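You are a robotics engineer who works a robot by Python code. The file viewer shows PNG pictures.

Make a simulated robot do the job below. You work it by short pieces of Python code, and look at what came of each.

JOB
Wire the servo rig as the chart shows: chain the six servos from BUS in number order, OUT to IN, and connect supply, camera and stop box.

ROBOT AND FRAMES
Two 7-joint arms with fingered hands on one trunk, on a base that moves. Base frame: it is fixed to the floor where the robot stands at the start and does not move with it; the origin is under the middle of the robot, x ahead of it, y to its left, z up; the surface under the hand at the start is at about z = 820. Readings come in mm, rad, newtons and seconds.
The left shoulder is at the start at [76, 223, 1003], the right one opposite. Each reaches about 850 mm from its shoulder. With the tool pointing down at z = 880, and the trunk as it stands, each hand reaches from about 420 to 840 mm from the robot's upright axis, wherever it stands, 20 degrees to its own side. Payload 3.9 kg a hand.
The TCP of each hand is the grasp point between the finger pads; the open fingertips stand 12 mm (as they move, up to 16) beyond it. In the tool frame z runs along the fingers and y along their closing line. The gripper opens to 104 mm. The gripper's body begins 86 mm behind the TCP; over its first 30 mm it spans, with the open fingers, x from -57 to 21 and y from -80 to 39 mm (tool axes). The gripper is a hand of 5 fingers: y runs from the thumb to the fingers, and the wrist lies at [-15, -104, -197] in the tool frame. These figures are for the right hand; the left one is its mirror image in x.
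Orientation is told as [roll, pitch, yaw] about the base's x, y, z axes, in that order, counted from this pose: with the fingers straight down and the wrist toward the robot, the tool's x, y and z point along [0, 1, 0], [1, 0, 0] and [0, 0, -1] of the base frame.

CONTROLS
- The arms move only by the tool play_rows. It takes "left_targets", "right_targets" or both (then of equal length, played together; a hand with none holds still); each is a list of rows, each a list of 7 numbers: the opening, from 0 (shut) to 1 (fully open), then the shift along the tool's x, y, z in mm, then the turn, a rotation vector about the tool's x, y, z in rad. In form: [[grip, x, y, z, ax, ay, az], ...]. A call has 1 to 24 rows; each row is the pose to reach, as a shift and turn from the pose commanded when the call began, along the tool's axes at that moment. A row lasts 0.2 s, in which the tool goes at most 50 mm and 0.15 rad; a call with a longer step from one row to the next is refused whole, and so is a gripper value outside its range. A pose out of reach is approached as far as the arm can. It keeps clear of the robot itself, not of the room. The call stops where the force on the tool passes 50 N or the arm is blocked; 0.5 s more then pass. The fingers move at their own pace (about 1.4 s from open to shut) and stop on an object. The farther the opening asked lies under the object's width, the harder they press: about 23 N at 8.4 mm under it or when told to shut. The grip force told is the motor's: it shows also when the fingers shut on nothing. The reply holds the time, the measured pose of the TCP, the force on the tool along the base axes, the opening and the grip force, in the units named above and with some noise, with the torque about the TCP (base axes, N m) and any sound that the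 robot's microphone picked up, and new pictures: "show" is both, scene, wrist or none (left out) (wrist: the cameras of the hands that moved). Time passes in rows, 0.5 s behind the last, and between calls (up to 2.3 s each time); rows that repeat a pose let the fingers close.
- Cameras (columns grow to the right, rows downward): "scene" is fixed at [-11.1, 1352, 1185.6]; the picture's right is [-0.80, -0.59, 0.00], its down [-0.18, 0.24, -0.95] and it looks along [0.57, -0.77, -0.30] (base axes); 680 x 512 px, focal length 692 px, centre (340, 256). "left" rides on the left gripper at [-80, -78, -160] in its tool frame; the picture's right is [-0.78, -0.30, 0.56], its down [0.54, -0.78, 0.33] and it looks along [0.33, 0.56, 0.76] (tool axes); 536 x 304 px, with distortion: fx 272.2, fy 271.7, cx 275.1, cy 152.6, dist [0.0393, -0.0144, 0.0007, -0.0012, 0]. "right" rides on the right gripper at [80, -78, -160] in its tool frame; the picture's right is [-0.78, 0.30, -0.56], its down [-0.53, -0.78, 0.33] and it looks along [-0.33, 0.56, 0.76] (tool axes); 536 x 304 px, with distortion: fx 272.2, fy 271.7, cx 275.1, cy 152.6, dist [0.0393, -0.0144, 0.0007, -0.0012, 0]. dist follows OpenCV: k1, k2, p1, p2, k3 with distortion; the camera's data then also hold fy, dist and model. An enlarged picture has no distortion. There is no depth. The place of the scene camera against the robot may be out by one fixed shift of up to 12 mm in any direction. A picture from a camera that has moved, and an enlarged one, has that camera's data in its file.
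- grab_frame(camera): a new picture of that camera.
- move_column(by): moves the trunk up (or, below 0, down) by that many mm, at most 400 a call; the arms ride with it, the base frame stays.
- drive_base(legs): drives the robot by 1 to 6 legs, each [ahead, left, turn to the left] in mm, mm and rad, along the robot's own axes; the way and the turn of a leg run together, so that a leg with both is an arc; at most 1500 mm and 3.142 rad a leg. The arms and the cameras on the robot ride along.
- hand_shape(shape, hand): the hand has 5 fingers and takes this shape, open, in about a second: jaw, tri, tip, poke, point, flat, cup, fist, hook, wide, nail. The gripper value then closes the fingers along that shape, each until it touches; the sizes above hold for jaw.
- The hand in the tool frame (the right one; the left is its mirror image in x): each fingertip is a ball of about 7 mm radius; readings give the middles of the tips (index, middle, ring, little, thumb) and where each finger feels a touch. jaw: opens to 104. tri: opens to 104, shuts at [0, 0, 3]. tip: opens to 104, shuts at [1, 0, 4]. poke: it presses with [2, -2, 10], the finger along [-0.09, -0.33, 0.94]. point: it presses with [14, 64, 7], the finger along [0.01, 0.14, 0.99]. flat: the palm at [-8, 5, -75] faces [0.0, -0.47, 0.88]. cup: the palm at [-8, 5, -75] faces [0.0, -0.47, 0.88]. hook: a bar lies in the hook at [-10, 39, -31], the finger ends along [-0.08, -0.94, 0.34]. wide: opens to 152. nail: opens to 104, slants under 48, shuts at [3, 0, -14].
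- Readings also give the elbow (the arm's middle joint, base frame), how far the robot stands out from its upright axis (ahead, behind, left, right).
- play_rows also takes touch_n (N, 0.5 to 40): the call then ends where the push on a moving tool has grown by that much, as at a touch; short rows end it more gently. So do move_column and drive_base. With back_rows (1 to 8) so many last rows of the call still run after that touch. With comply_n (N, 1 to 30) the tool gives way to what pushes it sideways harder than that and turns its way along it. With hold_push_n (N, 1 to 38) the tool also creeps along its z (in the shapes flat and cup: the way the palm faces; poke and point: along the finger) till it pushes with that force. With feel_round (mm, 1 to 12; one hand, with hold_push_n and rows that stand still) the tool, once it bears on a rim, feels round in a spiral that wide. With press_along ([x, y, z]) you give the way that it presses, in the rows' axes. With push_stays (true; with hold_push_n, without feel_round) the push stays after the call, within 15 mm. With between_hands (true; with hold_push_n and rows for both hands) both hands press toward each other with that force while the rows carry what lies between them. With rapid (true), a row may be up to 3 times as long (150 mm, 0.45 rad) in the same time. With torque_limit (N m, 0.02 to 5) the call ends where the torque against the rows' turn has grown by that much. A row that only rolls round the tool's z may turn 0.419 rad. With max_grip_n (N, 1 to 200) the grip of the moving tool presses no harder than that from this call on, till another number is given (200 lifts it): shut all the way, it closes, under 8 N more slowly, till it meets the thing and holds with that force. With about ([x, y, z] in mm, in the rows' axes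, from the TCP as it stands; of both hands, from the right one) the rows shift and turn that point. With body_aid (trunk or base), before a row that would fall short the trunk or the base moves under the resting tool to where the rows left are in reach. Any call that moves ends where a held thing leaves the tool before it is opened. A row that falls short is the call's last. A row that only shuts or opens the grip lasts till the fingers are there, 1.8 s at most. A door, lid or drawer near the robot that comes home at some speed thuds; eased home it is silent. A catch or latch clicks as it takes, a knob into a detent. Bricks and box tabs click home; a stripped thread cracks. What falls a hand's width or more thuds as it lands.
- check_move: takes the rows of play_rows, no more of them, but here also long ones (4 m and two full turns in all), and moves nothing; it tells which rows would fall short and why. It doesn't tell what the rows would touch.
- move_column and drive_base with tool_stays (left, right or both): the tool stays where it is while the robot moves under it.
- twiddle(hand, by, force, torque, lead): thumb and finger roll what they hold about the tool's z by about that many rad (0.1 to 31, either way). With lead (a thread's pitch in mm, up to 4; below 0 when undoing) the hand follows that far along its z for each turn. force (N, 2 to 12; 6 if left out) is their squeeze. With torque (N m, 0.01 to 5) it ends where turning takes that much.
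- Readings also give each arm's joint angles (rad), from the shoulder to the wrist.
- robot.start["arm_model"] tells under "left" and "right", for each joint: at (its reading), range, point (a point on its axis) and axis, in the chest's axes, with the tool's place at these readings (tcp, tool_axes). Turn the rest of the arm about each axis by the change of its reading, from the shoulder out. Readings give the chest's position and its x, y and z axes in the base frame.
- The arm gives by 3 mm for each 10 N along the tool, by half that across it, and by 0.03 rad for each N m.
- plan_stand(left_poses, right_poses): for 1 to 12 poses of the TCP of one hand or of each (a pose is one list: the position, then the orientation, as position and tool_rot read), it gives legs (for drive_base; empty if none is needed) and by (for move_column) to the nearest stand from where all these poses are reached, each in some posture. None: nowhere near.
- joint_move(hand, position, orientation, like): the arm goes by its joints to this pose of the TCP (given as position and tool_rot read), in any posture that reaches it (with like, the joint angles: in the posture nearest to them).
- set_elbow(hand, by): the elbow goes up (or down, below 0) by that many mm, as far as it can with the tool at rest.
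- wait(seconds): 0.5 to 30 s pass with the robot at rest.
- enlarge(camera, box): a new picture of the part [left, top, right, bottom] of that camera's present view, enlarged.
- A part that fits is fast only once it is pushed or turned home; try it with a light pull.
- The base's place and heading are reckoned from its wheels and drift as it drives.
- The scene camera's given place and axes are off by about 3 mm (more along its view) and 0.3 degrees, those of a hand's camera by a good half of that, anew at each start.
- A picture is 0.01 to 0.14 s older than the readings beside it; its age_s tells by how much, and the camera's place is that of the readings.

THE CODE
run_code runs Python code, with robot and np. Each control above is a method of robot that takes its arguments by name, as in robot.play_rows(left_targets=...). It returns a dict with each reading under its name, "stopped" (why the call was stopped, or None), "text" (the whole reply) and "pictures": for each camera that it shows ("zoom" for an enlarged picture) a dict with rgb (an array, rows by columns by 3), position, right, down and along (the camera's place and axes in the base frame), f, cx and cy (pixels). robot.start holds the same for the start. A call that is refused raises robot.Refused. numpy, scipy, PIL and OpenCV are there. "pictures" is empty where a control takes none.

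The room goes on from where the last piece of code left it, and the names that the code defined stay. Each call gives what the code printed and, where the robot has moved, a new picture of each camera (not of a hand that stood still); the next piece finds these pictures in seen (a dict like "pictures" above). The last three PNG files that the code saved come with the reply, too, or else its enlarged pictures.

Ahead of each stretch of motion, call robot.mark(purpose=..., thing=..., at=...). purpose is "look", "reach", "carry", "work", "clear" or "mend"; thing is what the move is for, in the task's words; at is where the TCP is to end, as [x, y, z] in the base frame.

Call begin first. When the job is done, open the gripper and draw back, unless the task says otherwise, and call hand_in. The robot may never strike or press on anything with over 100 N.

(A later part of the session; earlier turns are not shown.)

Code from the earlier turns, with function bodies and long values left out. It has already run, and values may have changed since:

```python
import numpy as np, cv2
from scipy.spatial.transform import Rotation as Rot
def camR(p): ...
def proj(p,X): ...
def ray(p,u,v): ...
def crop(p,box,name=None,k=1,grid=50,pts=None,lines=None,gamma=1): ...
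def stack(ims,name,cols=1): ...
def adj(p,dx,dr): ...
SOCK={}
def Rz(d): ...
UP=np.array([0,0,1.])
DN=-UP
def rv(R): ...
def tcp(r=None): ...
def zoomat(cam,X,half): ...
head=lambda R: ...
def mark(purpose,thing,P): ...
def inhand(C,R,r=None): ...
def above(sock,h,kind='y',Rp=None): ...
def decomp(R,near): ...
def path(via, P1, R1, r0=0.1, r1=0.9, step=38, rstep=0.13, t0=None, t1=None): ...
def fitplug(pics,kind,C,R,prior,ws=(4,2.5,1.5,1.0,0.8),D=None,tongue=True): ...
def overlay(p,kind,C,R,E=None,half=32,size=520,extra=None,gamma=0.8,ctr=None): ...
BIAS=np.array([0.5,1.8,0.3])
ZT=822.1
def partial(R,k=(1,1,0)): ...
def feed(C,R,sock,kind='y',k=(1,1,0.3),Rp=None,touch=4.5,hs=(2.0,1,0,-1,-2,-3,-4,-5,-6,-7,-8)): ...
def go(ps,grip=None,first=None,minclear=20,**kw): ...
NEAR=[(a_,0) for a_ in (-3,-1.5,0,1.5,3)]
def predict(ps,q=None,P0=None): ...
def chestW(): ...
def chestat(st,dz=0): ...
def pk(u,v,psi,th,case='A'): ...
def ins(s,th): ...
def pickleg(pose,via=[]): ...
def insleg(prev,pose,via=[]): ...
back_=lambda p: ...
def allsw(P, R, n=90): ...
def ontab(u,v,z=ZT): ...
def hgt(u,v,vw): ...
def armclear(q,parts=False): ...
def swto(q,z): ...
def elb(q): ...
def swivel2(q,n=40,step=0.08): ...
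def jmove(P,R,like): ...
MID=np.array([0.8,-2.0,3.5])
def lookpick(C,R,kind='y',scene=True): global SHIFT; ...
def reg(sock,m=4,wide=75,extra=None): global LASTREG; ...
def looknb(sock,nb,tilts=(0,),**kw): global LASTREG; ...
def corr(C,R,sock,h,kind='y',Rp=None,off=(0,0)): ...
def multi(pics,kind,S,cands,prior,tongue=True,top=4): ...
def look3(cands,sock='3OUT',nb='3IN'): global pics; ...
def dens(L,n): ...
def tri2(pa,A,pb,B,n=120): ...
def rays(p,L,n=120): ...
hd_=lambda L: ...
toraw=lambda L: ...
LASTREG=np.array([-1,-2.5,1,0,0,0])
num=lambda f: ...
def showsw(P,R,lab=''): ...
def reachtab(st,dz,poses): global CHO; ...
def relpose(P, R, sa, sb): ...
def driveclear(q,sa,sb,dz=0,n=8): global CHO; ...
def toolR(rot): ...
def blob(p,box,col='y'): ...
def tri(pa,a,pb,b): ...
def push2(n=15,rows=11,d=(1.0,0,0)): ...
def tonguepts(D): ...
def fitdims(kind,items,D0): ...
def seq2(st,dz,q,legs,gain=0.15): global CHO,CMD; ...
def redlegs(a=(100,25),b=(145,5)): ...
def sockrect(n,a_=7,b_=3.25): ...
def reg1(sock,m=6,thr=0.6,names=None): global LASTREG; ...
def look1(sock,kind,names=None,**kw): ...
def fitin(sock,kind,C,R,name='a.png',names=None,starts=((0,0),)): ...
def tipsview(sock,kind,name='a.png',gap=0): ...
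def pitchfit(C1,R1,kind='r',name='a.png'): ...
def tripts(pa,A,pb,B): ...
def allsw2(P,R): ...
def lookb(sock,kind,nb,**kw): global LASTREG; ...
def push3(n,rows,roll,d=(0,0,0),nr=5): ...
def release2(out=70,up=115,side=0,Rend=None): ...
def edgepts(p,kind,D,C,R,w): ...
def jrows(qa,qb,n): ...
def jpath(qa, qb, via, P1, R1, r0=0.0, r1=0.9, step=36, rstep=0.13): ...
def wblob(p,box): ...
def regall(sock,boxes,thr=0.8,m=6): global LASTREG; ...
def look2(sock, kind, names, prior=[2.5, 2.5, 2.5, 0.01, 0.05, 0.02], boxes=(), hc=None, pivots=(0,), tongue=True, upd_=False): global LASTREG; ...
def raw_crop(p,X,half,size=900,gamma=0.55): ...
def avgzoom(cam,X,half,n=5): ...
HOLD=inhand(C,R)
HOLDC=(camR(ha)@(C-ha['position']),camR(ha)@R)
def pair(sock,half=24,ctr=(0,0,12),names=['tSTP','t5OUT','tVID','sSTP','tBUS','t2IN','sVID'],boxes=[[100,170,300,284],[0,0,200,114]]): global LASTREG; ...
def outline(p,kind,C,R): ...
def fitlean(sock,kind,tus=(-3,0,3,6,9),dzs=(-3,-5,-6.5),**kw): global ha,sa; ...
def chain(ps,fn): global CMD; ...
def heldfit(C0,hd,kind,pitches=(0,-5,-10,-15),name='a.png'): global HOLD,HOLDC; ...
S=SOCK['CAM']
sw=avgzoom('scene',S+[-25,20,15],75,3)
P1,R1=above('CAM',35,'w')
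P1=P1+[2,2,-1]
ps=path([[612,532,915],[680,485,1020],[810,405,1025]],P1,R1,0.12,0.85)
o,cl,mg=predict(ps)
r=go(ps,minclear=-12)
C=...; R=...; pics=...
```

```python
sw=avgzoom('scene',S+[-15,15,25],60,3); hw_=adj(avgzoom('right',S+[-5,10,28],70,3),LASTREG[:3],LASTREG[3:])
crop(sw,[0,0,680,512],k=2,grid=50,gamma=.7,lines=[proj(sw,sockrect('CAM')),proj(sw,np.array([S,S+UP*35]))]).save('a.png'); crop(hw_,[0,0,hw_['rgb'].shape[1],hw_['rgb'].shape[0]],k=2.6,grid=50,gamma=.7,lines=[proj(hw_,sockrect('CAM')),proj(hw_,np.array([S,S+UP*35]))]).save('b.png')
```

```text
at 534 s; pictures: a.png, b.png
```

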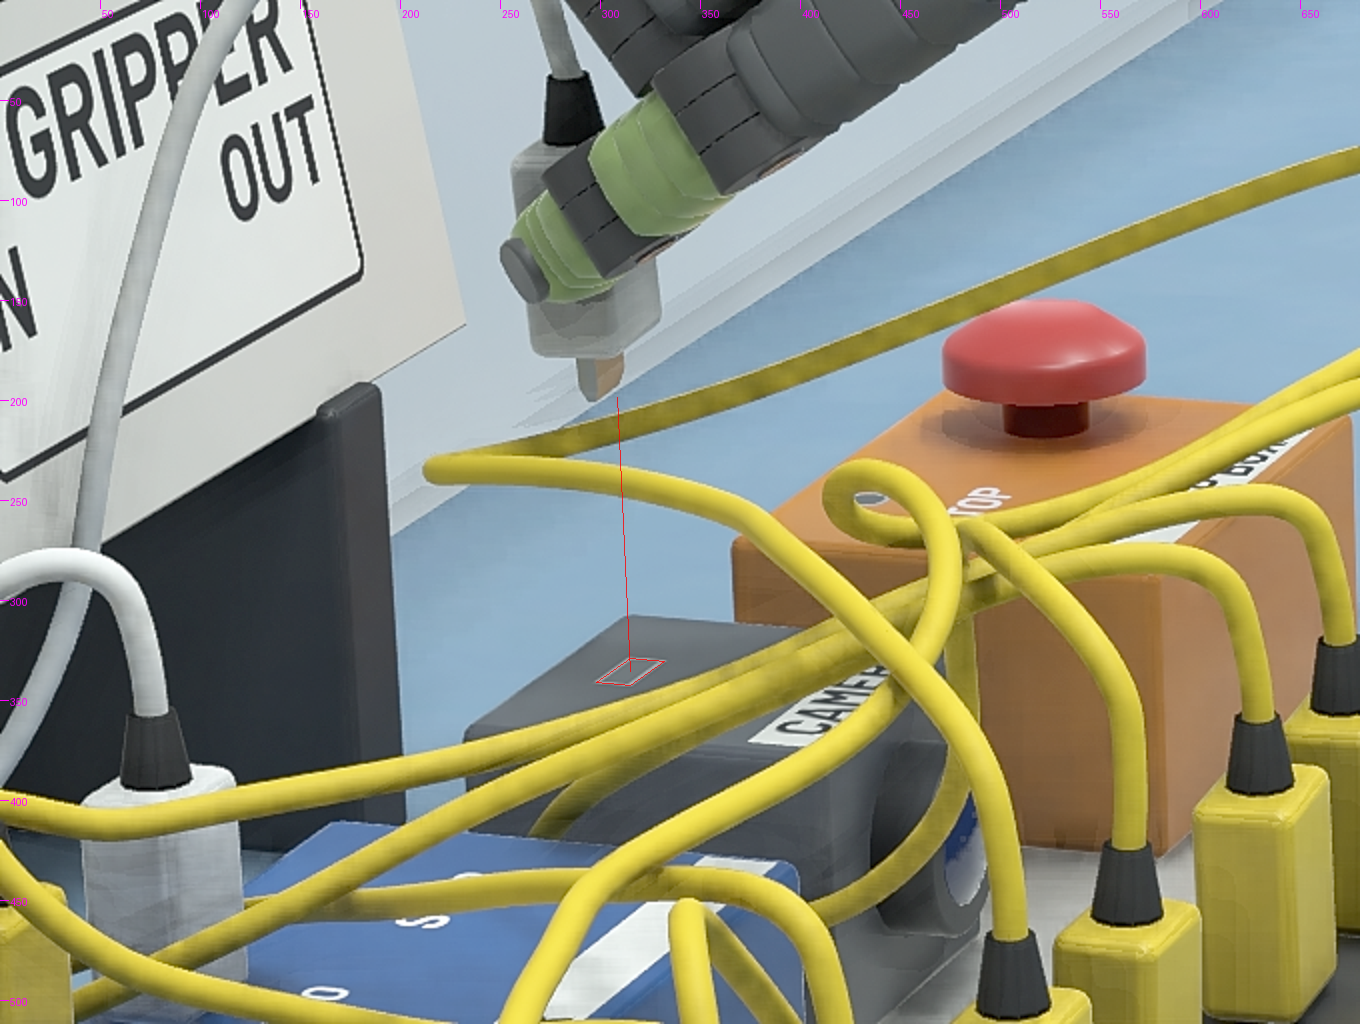

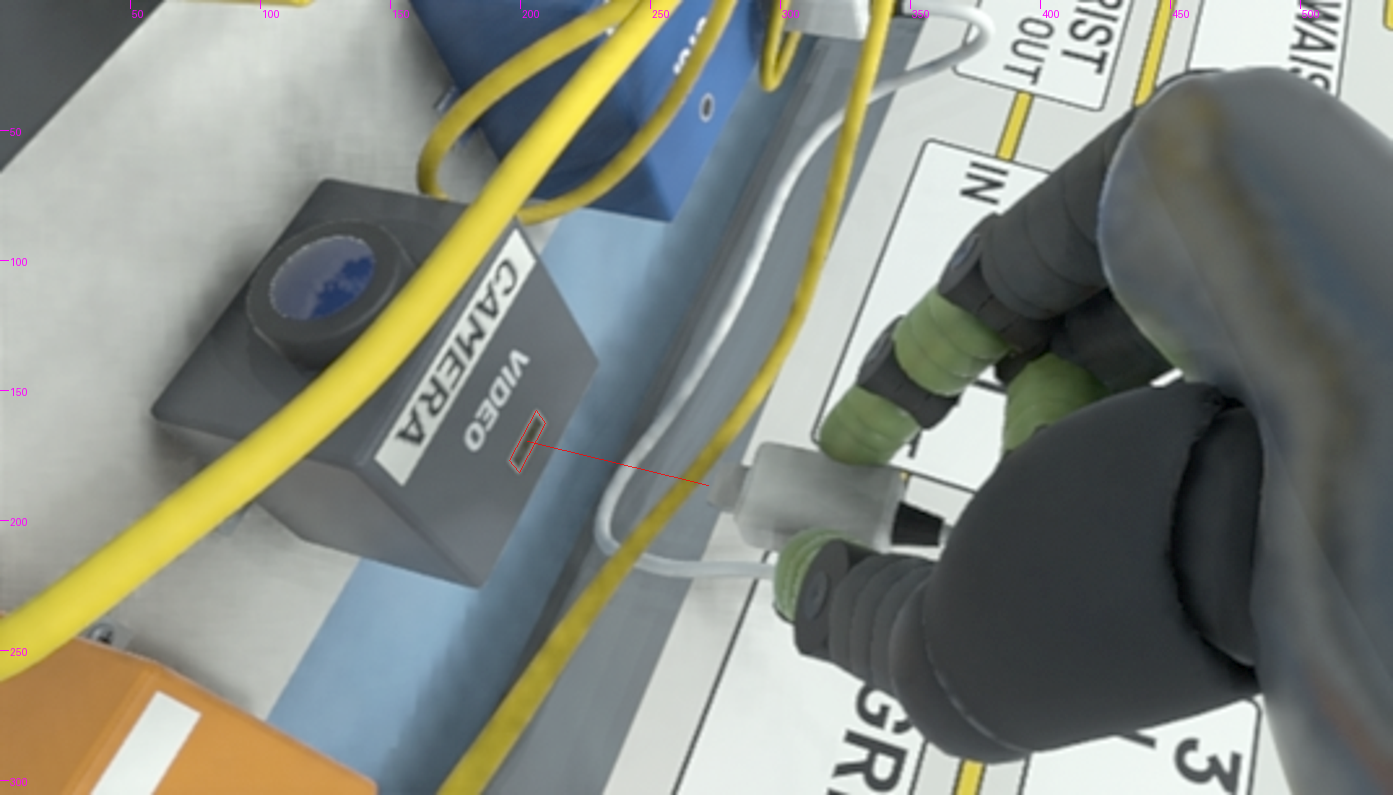

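```python
A_=np.array([(882,5),(855,120),(825,240),(790,335),(735,425),(660,515),(580,620),(510,710),(458,790)])/2.6
B_=np.array([(440,466),(540,445),(640,420),(760,383),(880,337),(1000,290),(1120,243)])/2
o=tripts(hw_,A_,sw,B_); print('C5 rel. CAM'); print(np.c_[o[:,:3]-S,o[:,3]].round(1))
```

```text
C5 rel. CAM
[[  8.4  32.5  34.7   0.4]
 [  8.2  18.1  32.2   0. ]
 [-10.2  42.3  41.8   0. ]
 [-17.7  43.6  44.3   0. ]
 [ -3.2  -3.7  31.9   0. ]
 [ -7.6  -9.6  32.6   0. ]
 [-12.2 -15.3  33.6   0. ]
 [-17.4 -19.6  35.3   0. ]
 [-22.7 -23.4  37.2   0. ]
 [-28.  -27.3  39.1   0. ]
 [-33.4 -31.1  41.1   0. ]
 [-38.7 -35.1  43.    0. ]
 [-68.5  23.8  62.8   0. ]
 [-49.7 -42.3  47.1   0. ]]
at 534 s; pictures: none, as the robot has not moved
```

```python
HOLD=inhand(C,R); p=pics[0]; HOLDC=(camR(p)@(C-p['position']),camR(p)@R)
Rp_=partial(R,(.8,.9,.4)); w_=rv(Rp_@R.T)
way=[(35.3,(5,-1),.2),(33.5,(10,-3.5),.4),(28,(12,-4.2),.6),(22,(10.5,-3.6),.8),(17,(6,-2),1),(12.5,(1.8,-.6),1),(8,(0,0),1),(4.5,(0,0),1),(3,(0,0),1)]
ps=[corr(C,R,'CAM',h_,'w',Rp=Rot.from_rotvec(w_*k_).as_matrix()@R,off=o_) for h_,o_,k_ in way]
r=go(ps,touch_n=4)
if r is not None:
    C,R,pics,inf=look1('CAM','w',prior=[2,2,2,.02,.06,.03],starts=NEAR)
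```

```text
rows 9 arm clearance 56 joint margin 0.65 lowest elbow 1045 end q [ 1.53  0.91 -1.4   1.06  2.21 -0.72 -1.99] [ 413.  226. 1045.]
t 536.0 stop: None | W [857.52 381.91 902.7 ] err [ 0.65  0.06 -0.02] [ 0.09 -0.08  0.31] F [-0.67  0.78 -0.4 ] w 10.0 g 10.3 q [1.517, 0.909, -1.372, 1.058, 2.197, -0.723, -1.995] elb [ 413.  227. 1039.]
    right_touch : [[2.1, 8.8, 4.0], None, None, None, [1.0, -6.5, 3.6]]
    right joints allow a turn about the tool's z of : [6.283, -2.269]
    stops so far : 2
[('tCAM', array([-1.71, -0.69]), 0.92)]
shifts [[0.24, 0.02, 0.6]]
  score 107 tip [-1.05  0.28  3.17] turn [ 0.21 -0.62 -0.78] [61, 76, 11, 10] (0.17, 0.68)
  score 101 tip [-0.88  0.41  3.08] turn [-0.04 -0.11  0.76] [61, 75, 11, 9] (0.15, 0.65)
  score 99 tip [-1.02  0.19  3.03] turn [ 0.38 -1.56 -1.24] [60, 79, 11, 10] (0.23, 0.62)
held [ 3.25 -0.65  6.83] [179.78 -38.66  -1.97]
at 536 s; pictures: scene, right, a.png
```

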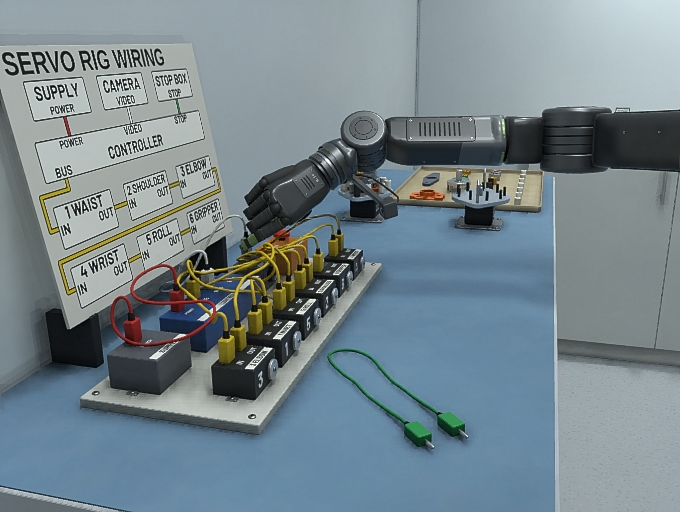

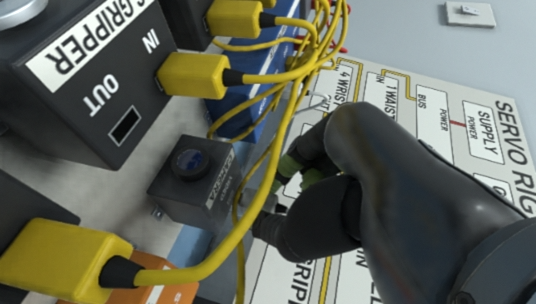

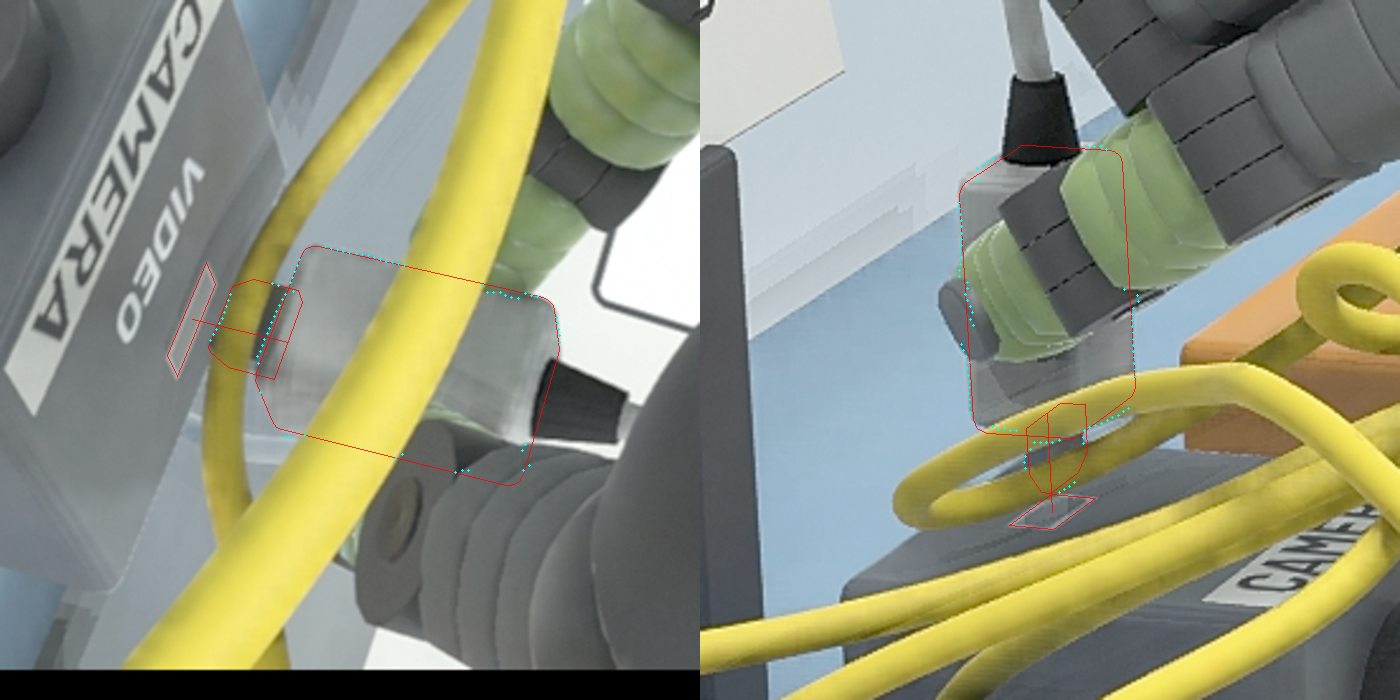

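```python
sw=avgzoom('scene',S+[-5,5,15],30,4); hw_=adj(avgzoom('right',S+[-5,0,14],40,4),LASTREG[:3],LASTREG[3:])
crop(sw,[100,60,600,450],k=3,grid=50,gamma=.7,lines=[proj(sw,sockrect('CAM'))]).save('a.png'); crop(hw_,[0,0,hw_['rgb'].shape[1],hw_['rgb'].shape[0]],k=2.6,grid=50,gamma=.7,lines=[proj(hw_,sockrect('CAM'))]).save('b.png')
```

```text
at 536 s; pictures: a.png, b.png
```

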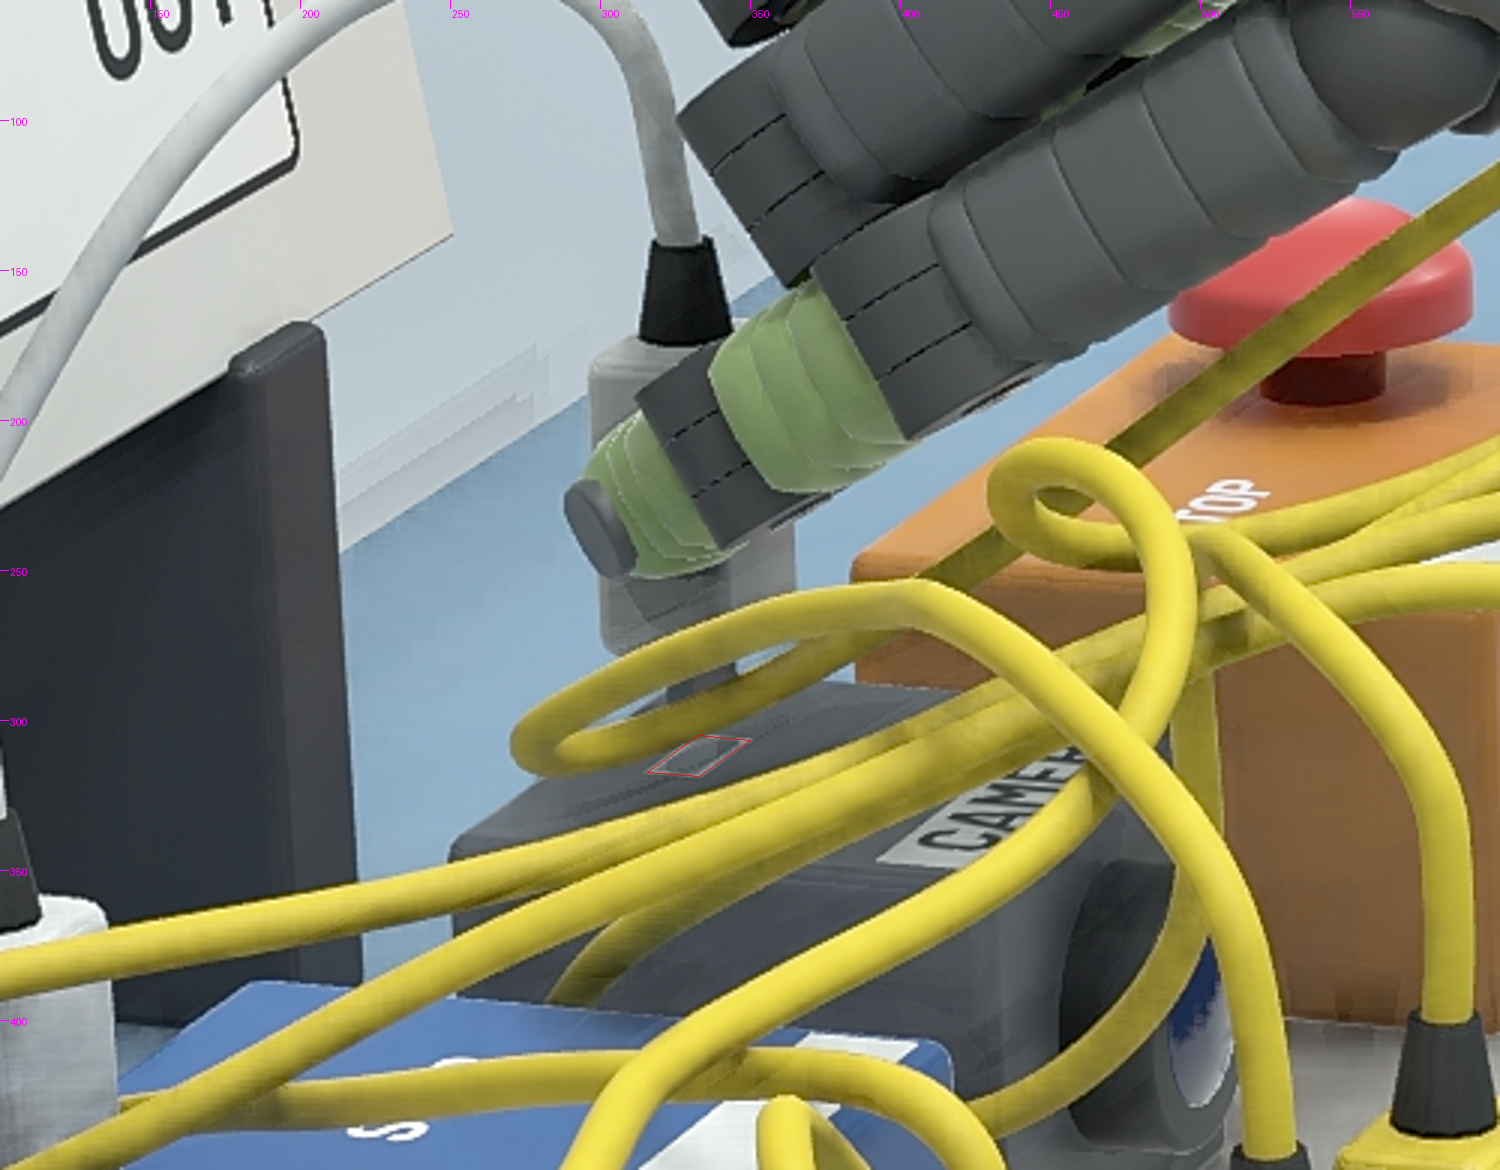

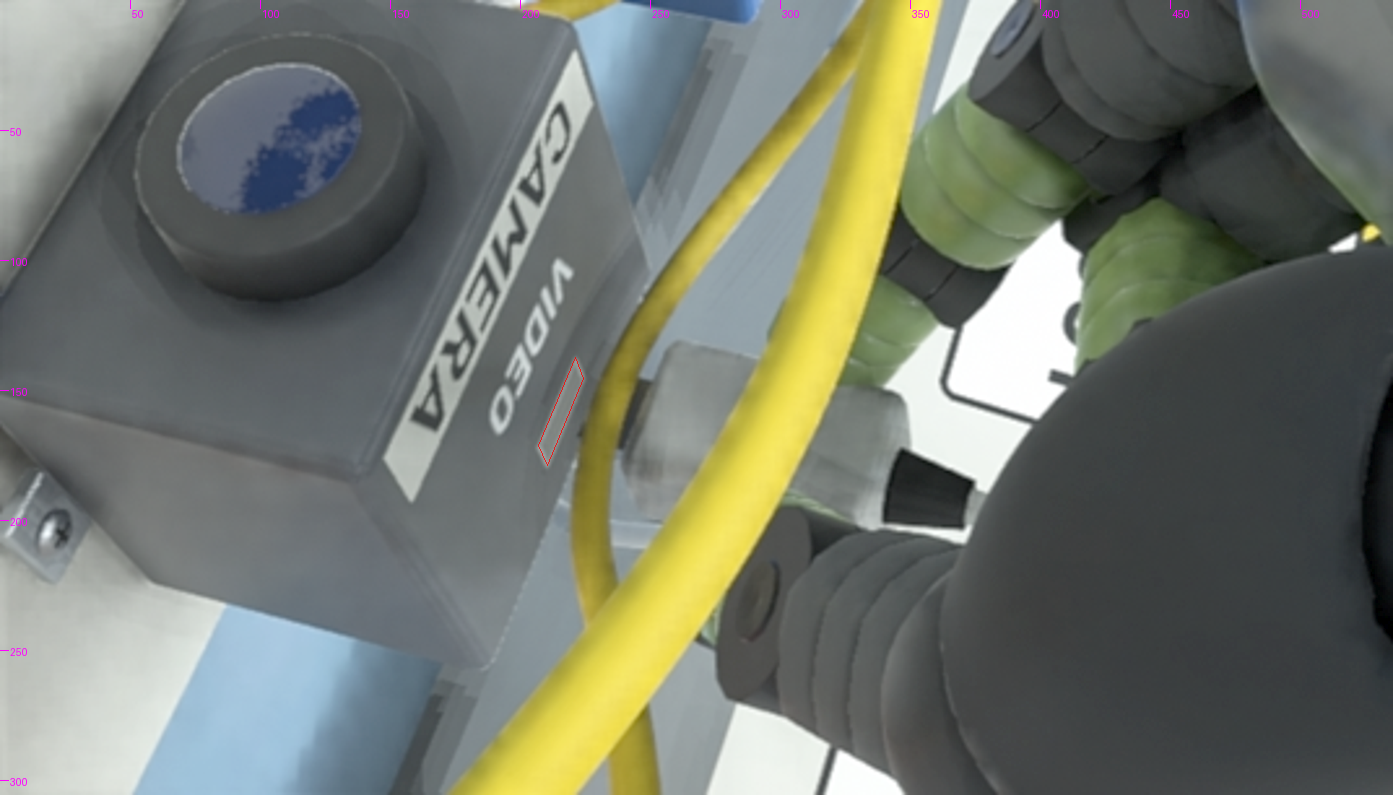

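```python
A_=np.array([(850,45),(790,125),(720,220),(660,305),(620,380),(600,440),(592,510),(600,590),(635,740)])/2.6
B_=np.array([(560,762),(620,745),(700,712),(780,680),(860,640),(960,572),(1130,450)])/3+[100,60]
o=tripts(hw_,A_,sw,B_); print('C5 rel. CAM'); print(np.c_[o[:,:3]-S,o[:,3]].round(1))
for x in A_[2:]:
    d_=ray(hw_,*x); print((x*2.6).round(),[ (hw_['position']+d_*((S[0]+uu-hw_['position'][0])/d_[0])-S).round(1).tolist() for uu in (-16,-12,-8,-4,0)])
for x in B_[:5]:
    d_=ray(sw,*x); print('scene',[ (sw['position']+d_*((S[1]+vv-sw['position'][1])/d_[1])-S).round(1).tolist() for vv in (-10,0,10,20)])
```

```text
C5 rel. CAM
[[  7.9   9.8   1.9   0. ]
 [  2.1  12.8   4.4   0.1]
 [ -1.3  11.1   5.7   0. ]
 [ -7.1  14.6   8.9   0. ]
 [-11.   14.   10.6   0. ]
 [ -8.5  -0.8   7.6   0. ]
 [-20.2  16.4  15.6   0. ]
 [-25.9  20.6  19.4   0. ]
 [-32.1  26.6  24.1   0. ]
 [-17.5 -15.9  12.9   0. ]
 [-20.  -19.   14.7   0.1]
 [-22.5 -21.9  16.6   0. ]
 [-25.  -24.8  18.5   0. ]
 [-27.5 -27.7  20.5   0. ]]
[720. 220.] [[-16.0, 16.8, 13.7], [-12.0, 19.1, 12.4], [-8.0, 21.3, 11.1], [-4.0, 23.6, 9.8], [0.0, 25.8, 8.4]]
[660. 305.] [[-16.0, 6.3, 11.2], [-12.0, 8.3, 9.8], [-8.0, 10.3, 8.4], [-4.0, 12.3, 7.0], [0.0, 14.2, 5.6]]
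[620. 380.] [[-16.0, -2.3, 10.2], [-12.0, -0.5, 8.8], [-8.0, 1.3, 7.4], [-4.0, 3.1, 6.0], [0.0, 4.9, 4.6]]
[600. 440.] [[-16.0, -8.6, 10.6], [-12.0, -6.9, 9.2], [-8.0, -5.3, 7.8], [-4.0, -3.7, 6.4], [0.0, -2.0, 5.0]]
[592. 510.] [[-16.0, -15.3, 12.4], [-12.0, -13.8, 11.0], [-8.0, -12.3, 9.7], [-4.0, -10.8, 8.3], [0.0, -9.4, 7.0]]
[600. 590.] [[-16.0, -22.2, 15.8], [-12.0, -20.9, 14.5], [-8.0, -19.6, 13.2], [-4.0, -18.3, 12.0], [0.0, -17.0, 10.7]]
[635. 740.] [[-16.0, -33.8, 23.4], [-12.0, -32.8, 22.3], [-8.0, -31.7, 21.2], [-4.0, -30.7, 20.1], [0.0, -29.7, 19.0]]
scene [[17.2, -10.0, -5.0], [12.5, -0.0, -1.5], [7.8, 10.0, 1.9], [3.1, 20.0, 5.4]]
scene [[11.7, -10.0, -3.1], [7.0, -0.0, 0.4], [2.4, 10.0, 3.8], [-2.3, 20.0, 7.3]]
scene [[4.3, -10.0, 0.4], [-0.3, 0.0, 3.8], [-4.8, 10.0, 7.2], [-9.4, 20.0, 10.7]]
scene [[-3.0, -10.0, 3.8], [-7.5, 0.0, 7.2], [-12.0, 10.0, 10.6], [-16.4, 20.0, 13.9]]
scene [[-10.3, -10.0, 7.8], [-14.7, 0.0, 11.2], [-19.1, 10.0, 14.5], [-23.5, 20.0, 17.8]]
at 536 s; pictures: none, as the robot has not moved
```

```python
Rp_=partial(R,(.5,.5,.3))
way=[(2.6,(-4,1.8)),(2.4,(-8,3.6)),(2.6,(-10,4.5)),(4.5,(-7.5,3.4)),(5.5,(-3,1.4)),(4.5,(0,0)),(3,(0.2,0))]
ps=[corr(C,R,'CAM',h_,'w',Rp=Rp_,off=o_) for h_,o_ in way]
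r=go(ps,touch_n=4)
if r is not None:
    C,R,pics,inf=look1('CAM','w',prior=[2,2,2,.02,.04,.03],starts=NEAR)
    sw=avgzoom('scene',S+[-5,5,15],30,4); hw_=adj(avgzoom('right',S+[-5,0,14],40,4),LASTREG[:3],LASTREG[3:])
    crop(sw,[200,160,500,400],k=4,grid=50,gamma=.7,lines=[proj(sw,sockrect('CAM'))]).save('b.png'); crop(hw_,[130,0,400,306],k=3,grid=50,gamma=.7,lines=[proj(hw_,sockrect('CAM'))]).save('c.png')
```

```text
rows 7 arm clearance 54 joint margin 0.67 lowest elbow 1042 end q [ 1.51  0.91 -1.37  1.06  2.2  -0.72 -2.  ] [ 413.  227. 1042.]
t 537.7 stop: None | W [859.65 382.19 901.6 ] err [ 1.02  0.6  -0.91] [ 0.06 -0.04 -0.29] F [-0.23  0.83  0.5 ] w 10.0 g 10.0 q [1.525, 0.911, -1.4, 1.059, 2.22, -0.7, -2.004] elb [ 412.  228. 1046.]
    right_touch : [[2.5, 8.7, 4.2], None, None, None, [0.4, -7.7, 2.8]]
    right joints allow a turn about the tool's z of : [6.283, -2.269]
    stops so far : 2
[('tCAM', array([-1.84, -0.13]), 0.93)]
shifts [[0.44, -0.49, 0.55]]
  score 112 tip [-0.05  0.33  2.68] turn [-0.32  0.17  0.53] [70, 76, 10, 11] (0.12, 0.67)
  score 112 tip [-0.04  0.29  2.64] turn [0.09 0.24 1.17] [69, 73, 10, 10] (0.14, 0.69)
  score 101 tip [-0.97 -0.19  2.76] turn [ 1.28 -2.21 -0.01] [70, 77, 10, 6] (0.23, 0.62)
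held [ 3.67 -1.07  5.34] [-179.73  -39.1    -1.5 ]
at 538 s; pictures: scene, a.png, b.png, c.png
```

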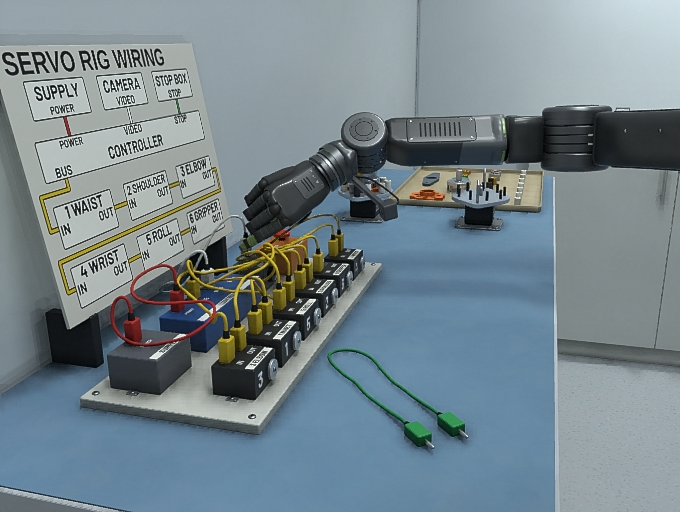

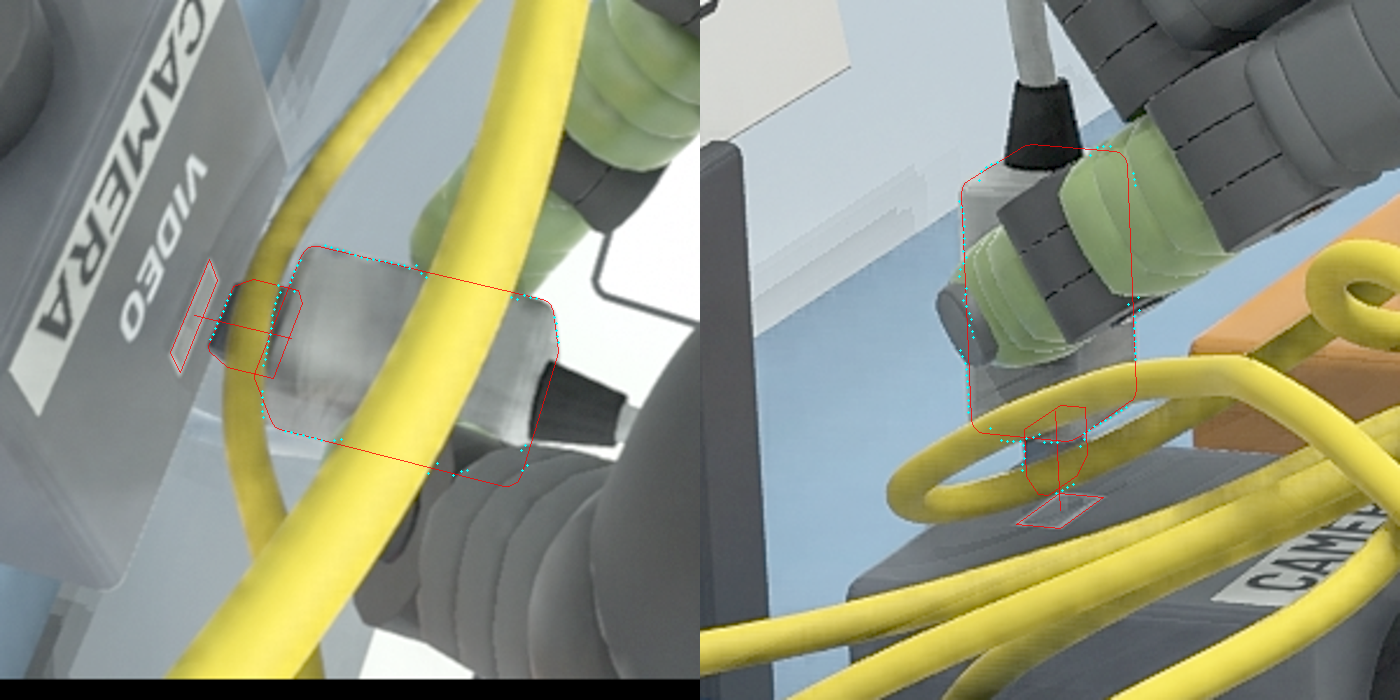

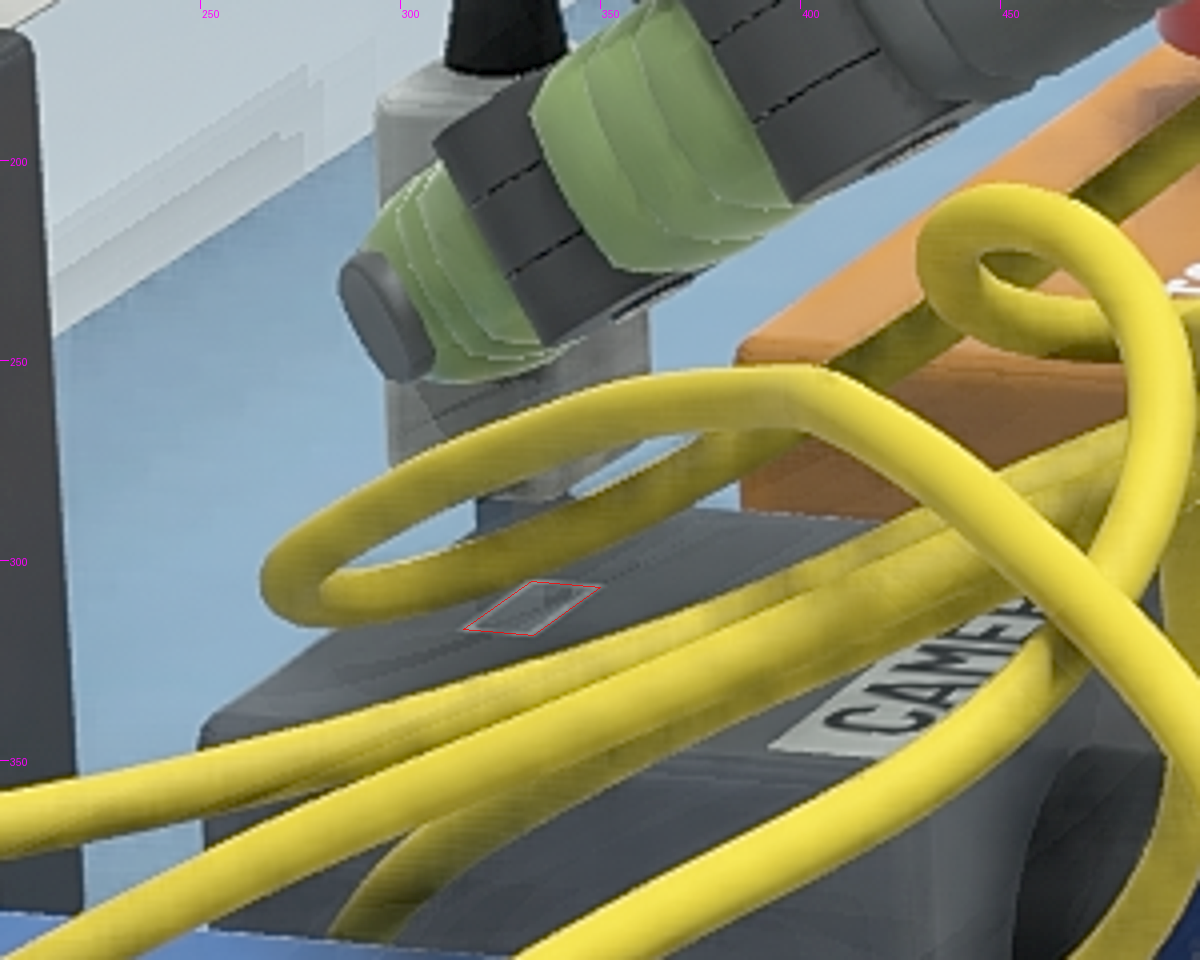

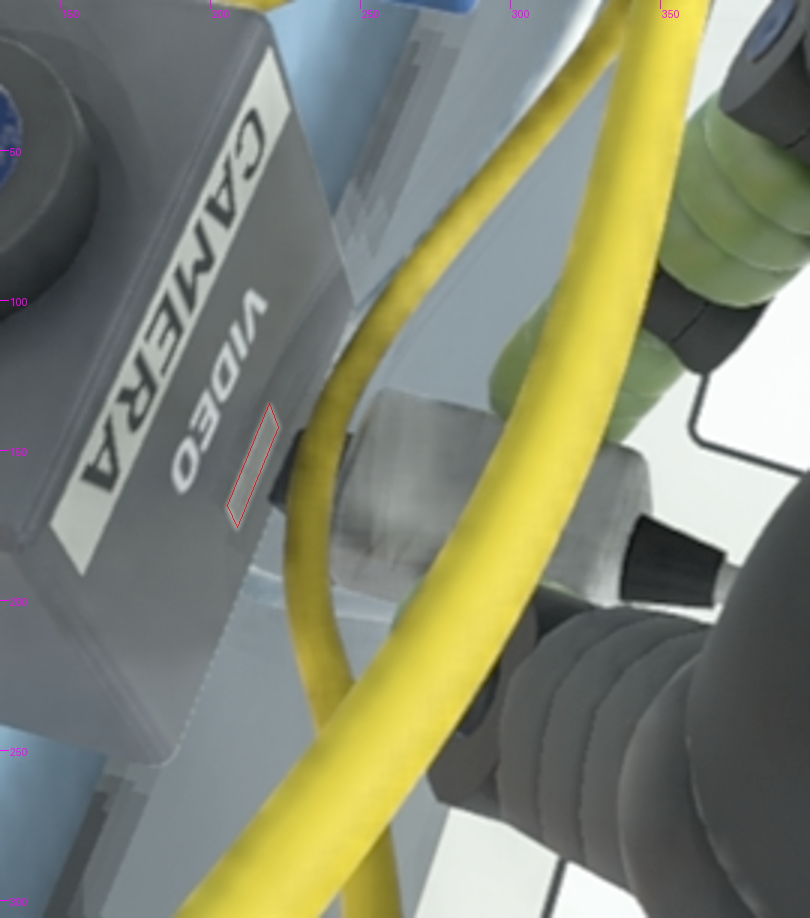

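```python
def tricurve(pa,A,pb,B,S):
    # all crossings of the two bundles of rays
    a=dens(A,80); b=dens(B,240); out=[]
    for x in a:
        ra=ray(pa,*x); rb=np.array([ray(pb,*y) for y in b]); n_=np.cross(ra,rb); d_=(n_@(pb['position']-pa['position']))/np.linalg.norm(n_,axis=1)
        for i in np.where(d_[:-1]*d_[1:]<0)[0]: out.append(tri(pa,x,pb,b[i])[0]-S)
    return np.array(out)
A_=np.array([(610,35),(530,135),(450,230),(385,315),(340,395),(315,475),(307,560),(315,640),(337,710)])/3+[130,0]
B_=np.array([(330,600),(400,590),(480,567),(560,537),(640,503),(720,465),(800,415),(880,352)])/4+[200,160]
o=tricurve(hw_,A_,sw,B_,S); print(o[::2].round(1))
```

```text
[[-35.5  28.2  27.2]
 [-34.6  27.1  26.5]
 [-33.7  26.1  25.7]
 [-32.7  25.   24.9]
 [-31.6  24.   24.1]
 [-30.5  23.1  23.2]
 [-29.4  22.1  22.4]
 [-28.3  21.1  21.5]
 [-27.1  20.2  20.6]
 [-25.8  19.4  19.6]
 [-24.3  18.6  18.6]
 [-22.8  17.8  17.5]
 [-21.2  17.1  16.4]
 [-19.5  16.4  15.4]
 [-18.5  16.1  14.8]
 [-17.3  15.9  14.2]
 [-16.   15.8  13.5]
 [-14.6  15.7  12.7]
 [-13.1  15.6  12. ]
 [-11.6  15.6  11.2]
 [ -9.8  15.6  10.4]
 [ -7.9  15.8   9.5]
 [ -5.3  16.2   8.5]
 [ -2.9   7.2   6.1]
 [ -4.9   5.4   6.8]
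 [ -6.4   3.8   7.3]
 [ -7.5   2.4   7.7]
 [ -8.6   1.    8.1]
 [ -9.9  -0.5   8.6]
 [-11.   -1.8   9. ]
 [-12.5  -4.2   9.8]
 [-13.9  -6.5  10.6]
 [-15.   -8.6  11.4]
 [-16.  -10.6  12.1]
 [-16.9 -12.5  13. ]]
at 538 s; pictures: none, as the robot has not moved
```

```python
mark('work','white camera cable plug into CAMERA VIDEO',tcp()[0]+DN*9)
d=feed(C,R,'CAM','w',k=(.5,.5,.3))
C1,R1=fitlean('CAM','w',dzs=(-1,-2.5,-4),names=['tCAM','sCAM','t6OUT','s6OUT','t6IN'],boxes=[[0,0,220,170]])
```

```text
t 540.4 stop: stopped in row 10 (right hand): the force on the tool changed by as much as was asked; the commanded pose now lies on the row's line, as far along as the tool got | W [858.53 380.9  897.4 ] err [-1.2  -1.03  6.48] [ 0.04 -0.31 -0.22] F [-0.89 -1.27  2.3 ] w 9.2 g 23.3 q [1.51, 0.909, -1.388, 1.054, 2.22, -0.696, -2.016] elb [ 411.  228. 1040.]
    right_touch : [[0.9, 10.2, 3.6], None, None, None, [0.9, -6.7, 2.0]]
    right joints allow a turn about the tool's z of : [6.283, -2.269]
    stops so far : 2
    stopped in row 10 (right hand) : the force on the tool changed by as much as was asked; the commanded pose now lies on the row's line, as far along as the tool got
depth by arm -1.5
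reg [('tCAM', [-2.0, -1.8]), ('t6IN', [-1.2, -1.8]), ('s6OUT', [-1.5, -1.2]), ('t6OUT', [-1.3, -1.4])] [0.82 0.55 1.04 0.05 2.44 2.75] 0.09
  score 106 tip [-0.2  -1.21 -1.27] turn [ 3.68  0.03 -0.35] [52, 73, 0, 0] (0.12, 0.85)
  score 106 tip [ 0.13 -1.07 -5.41] turn [2.59 0.97 0.65] [60, 56, 0, 0] (0.08, 0.91)
  score 104 tip [-0.26  0.17 -1.2 ] turn [-2.81 -0.77  1.49] [57, 72, 0, 0] (0.1, 0.81)
  score 104 tip [-0.31  0.29 -1.96] turn [-3.39 -1.31  1.58] [60, 69, 0, 0] (0.13, 0.81)
index, thumb [array([-0.1, 13.2, 21.1]), array([ -2.2, -10.8,  20.5])]
at 540 s; pictures: scene, right, a.png
```

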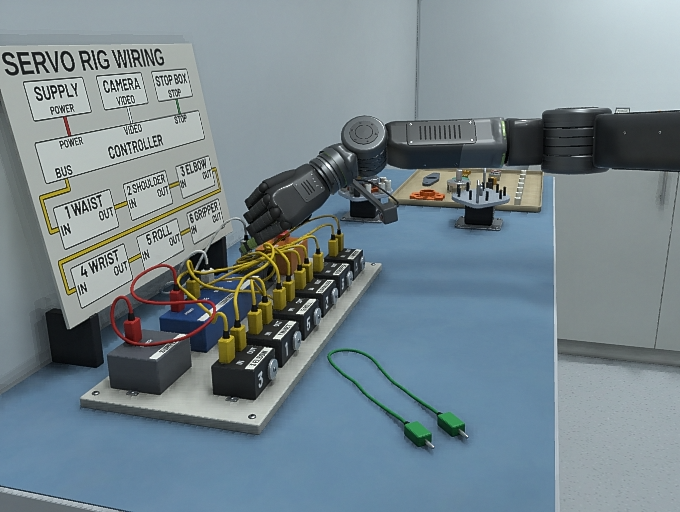

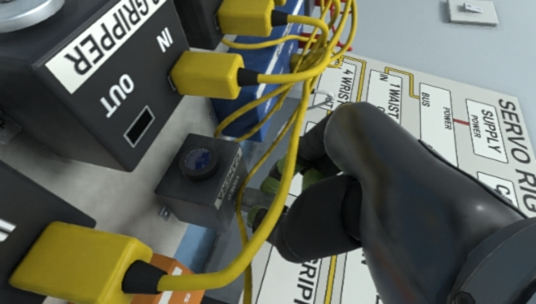

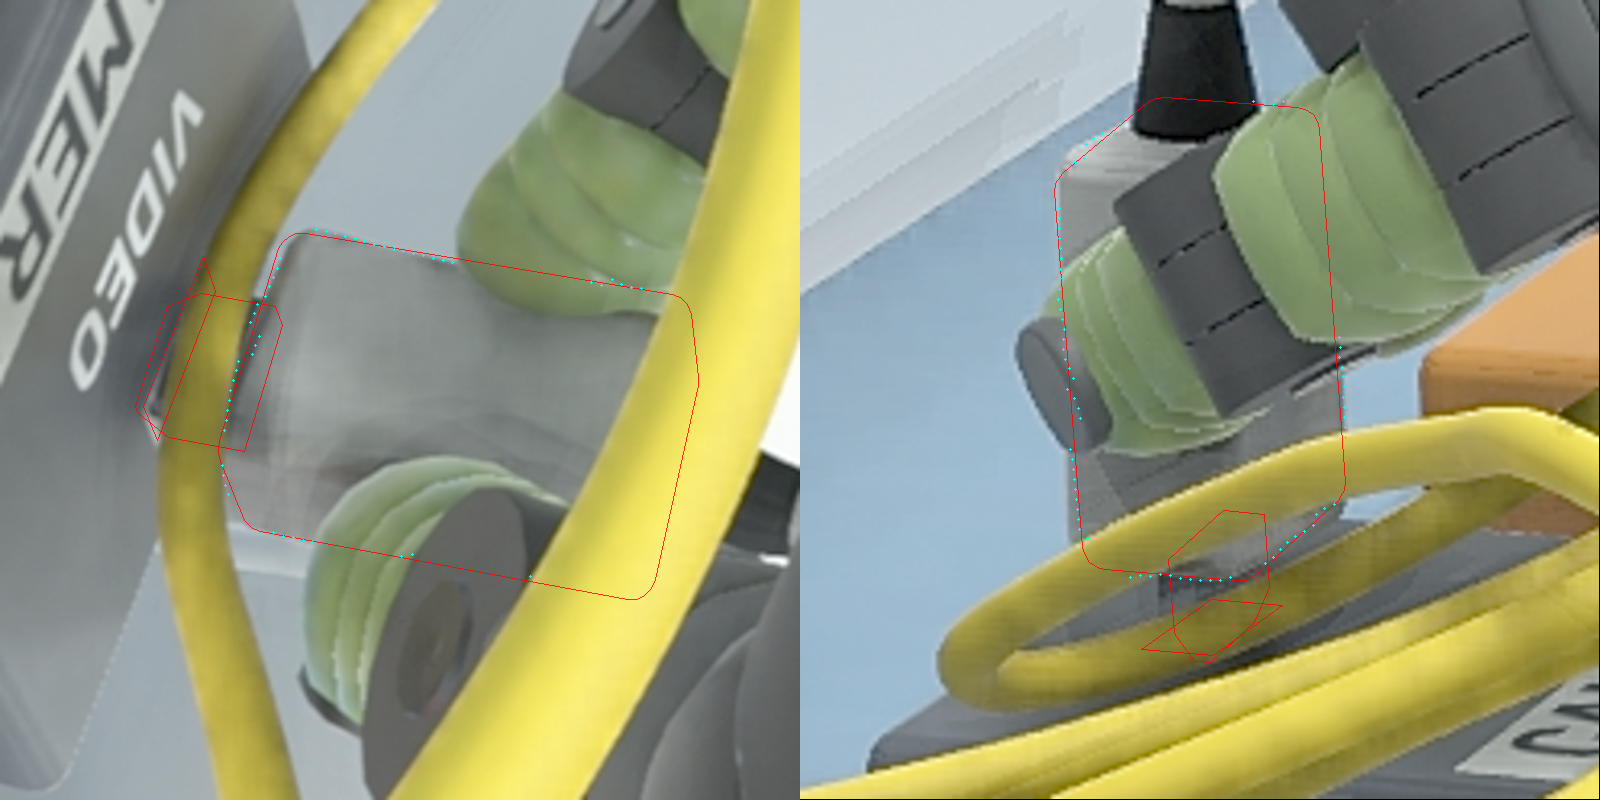

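```python
sw=avgzoom('scene',S+[-5,5,15],30,5); hw_=adj(avgzoom('right',S+[-5,0,8],26,5),LASTREG[:3],LASTREG[3:])
foot=lambda z,m=0:S+np.array([[-5.65-m,-7.65-m,z],[-5.65-m,7.65+m,z],[5.65+m,7.65+m,z],[5.65+m,-7.65-m,z],[-5.65-m,-7.65-m,z]])
crop(sw,[240,220,440,370],k=6,grid=50,gamma=.7,lines=[proj(sw,foot(0))]).save('b.png'); crop(hw_,[130,0,400,306],k=3.4,grid=50,gamma=.7,lines=[proj(hw_,foot(0))]).save('c.png')
crop(avgzoom('scene',S+[-50,-30,40],75,2),[0,0,680,512],k=2,grid=0,gamma=.7).save('a.png')
```

```text
at 540 s; pictures: b.png, c.png, a.png
```

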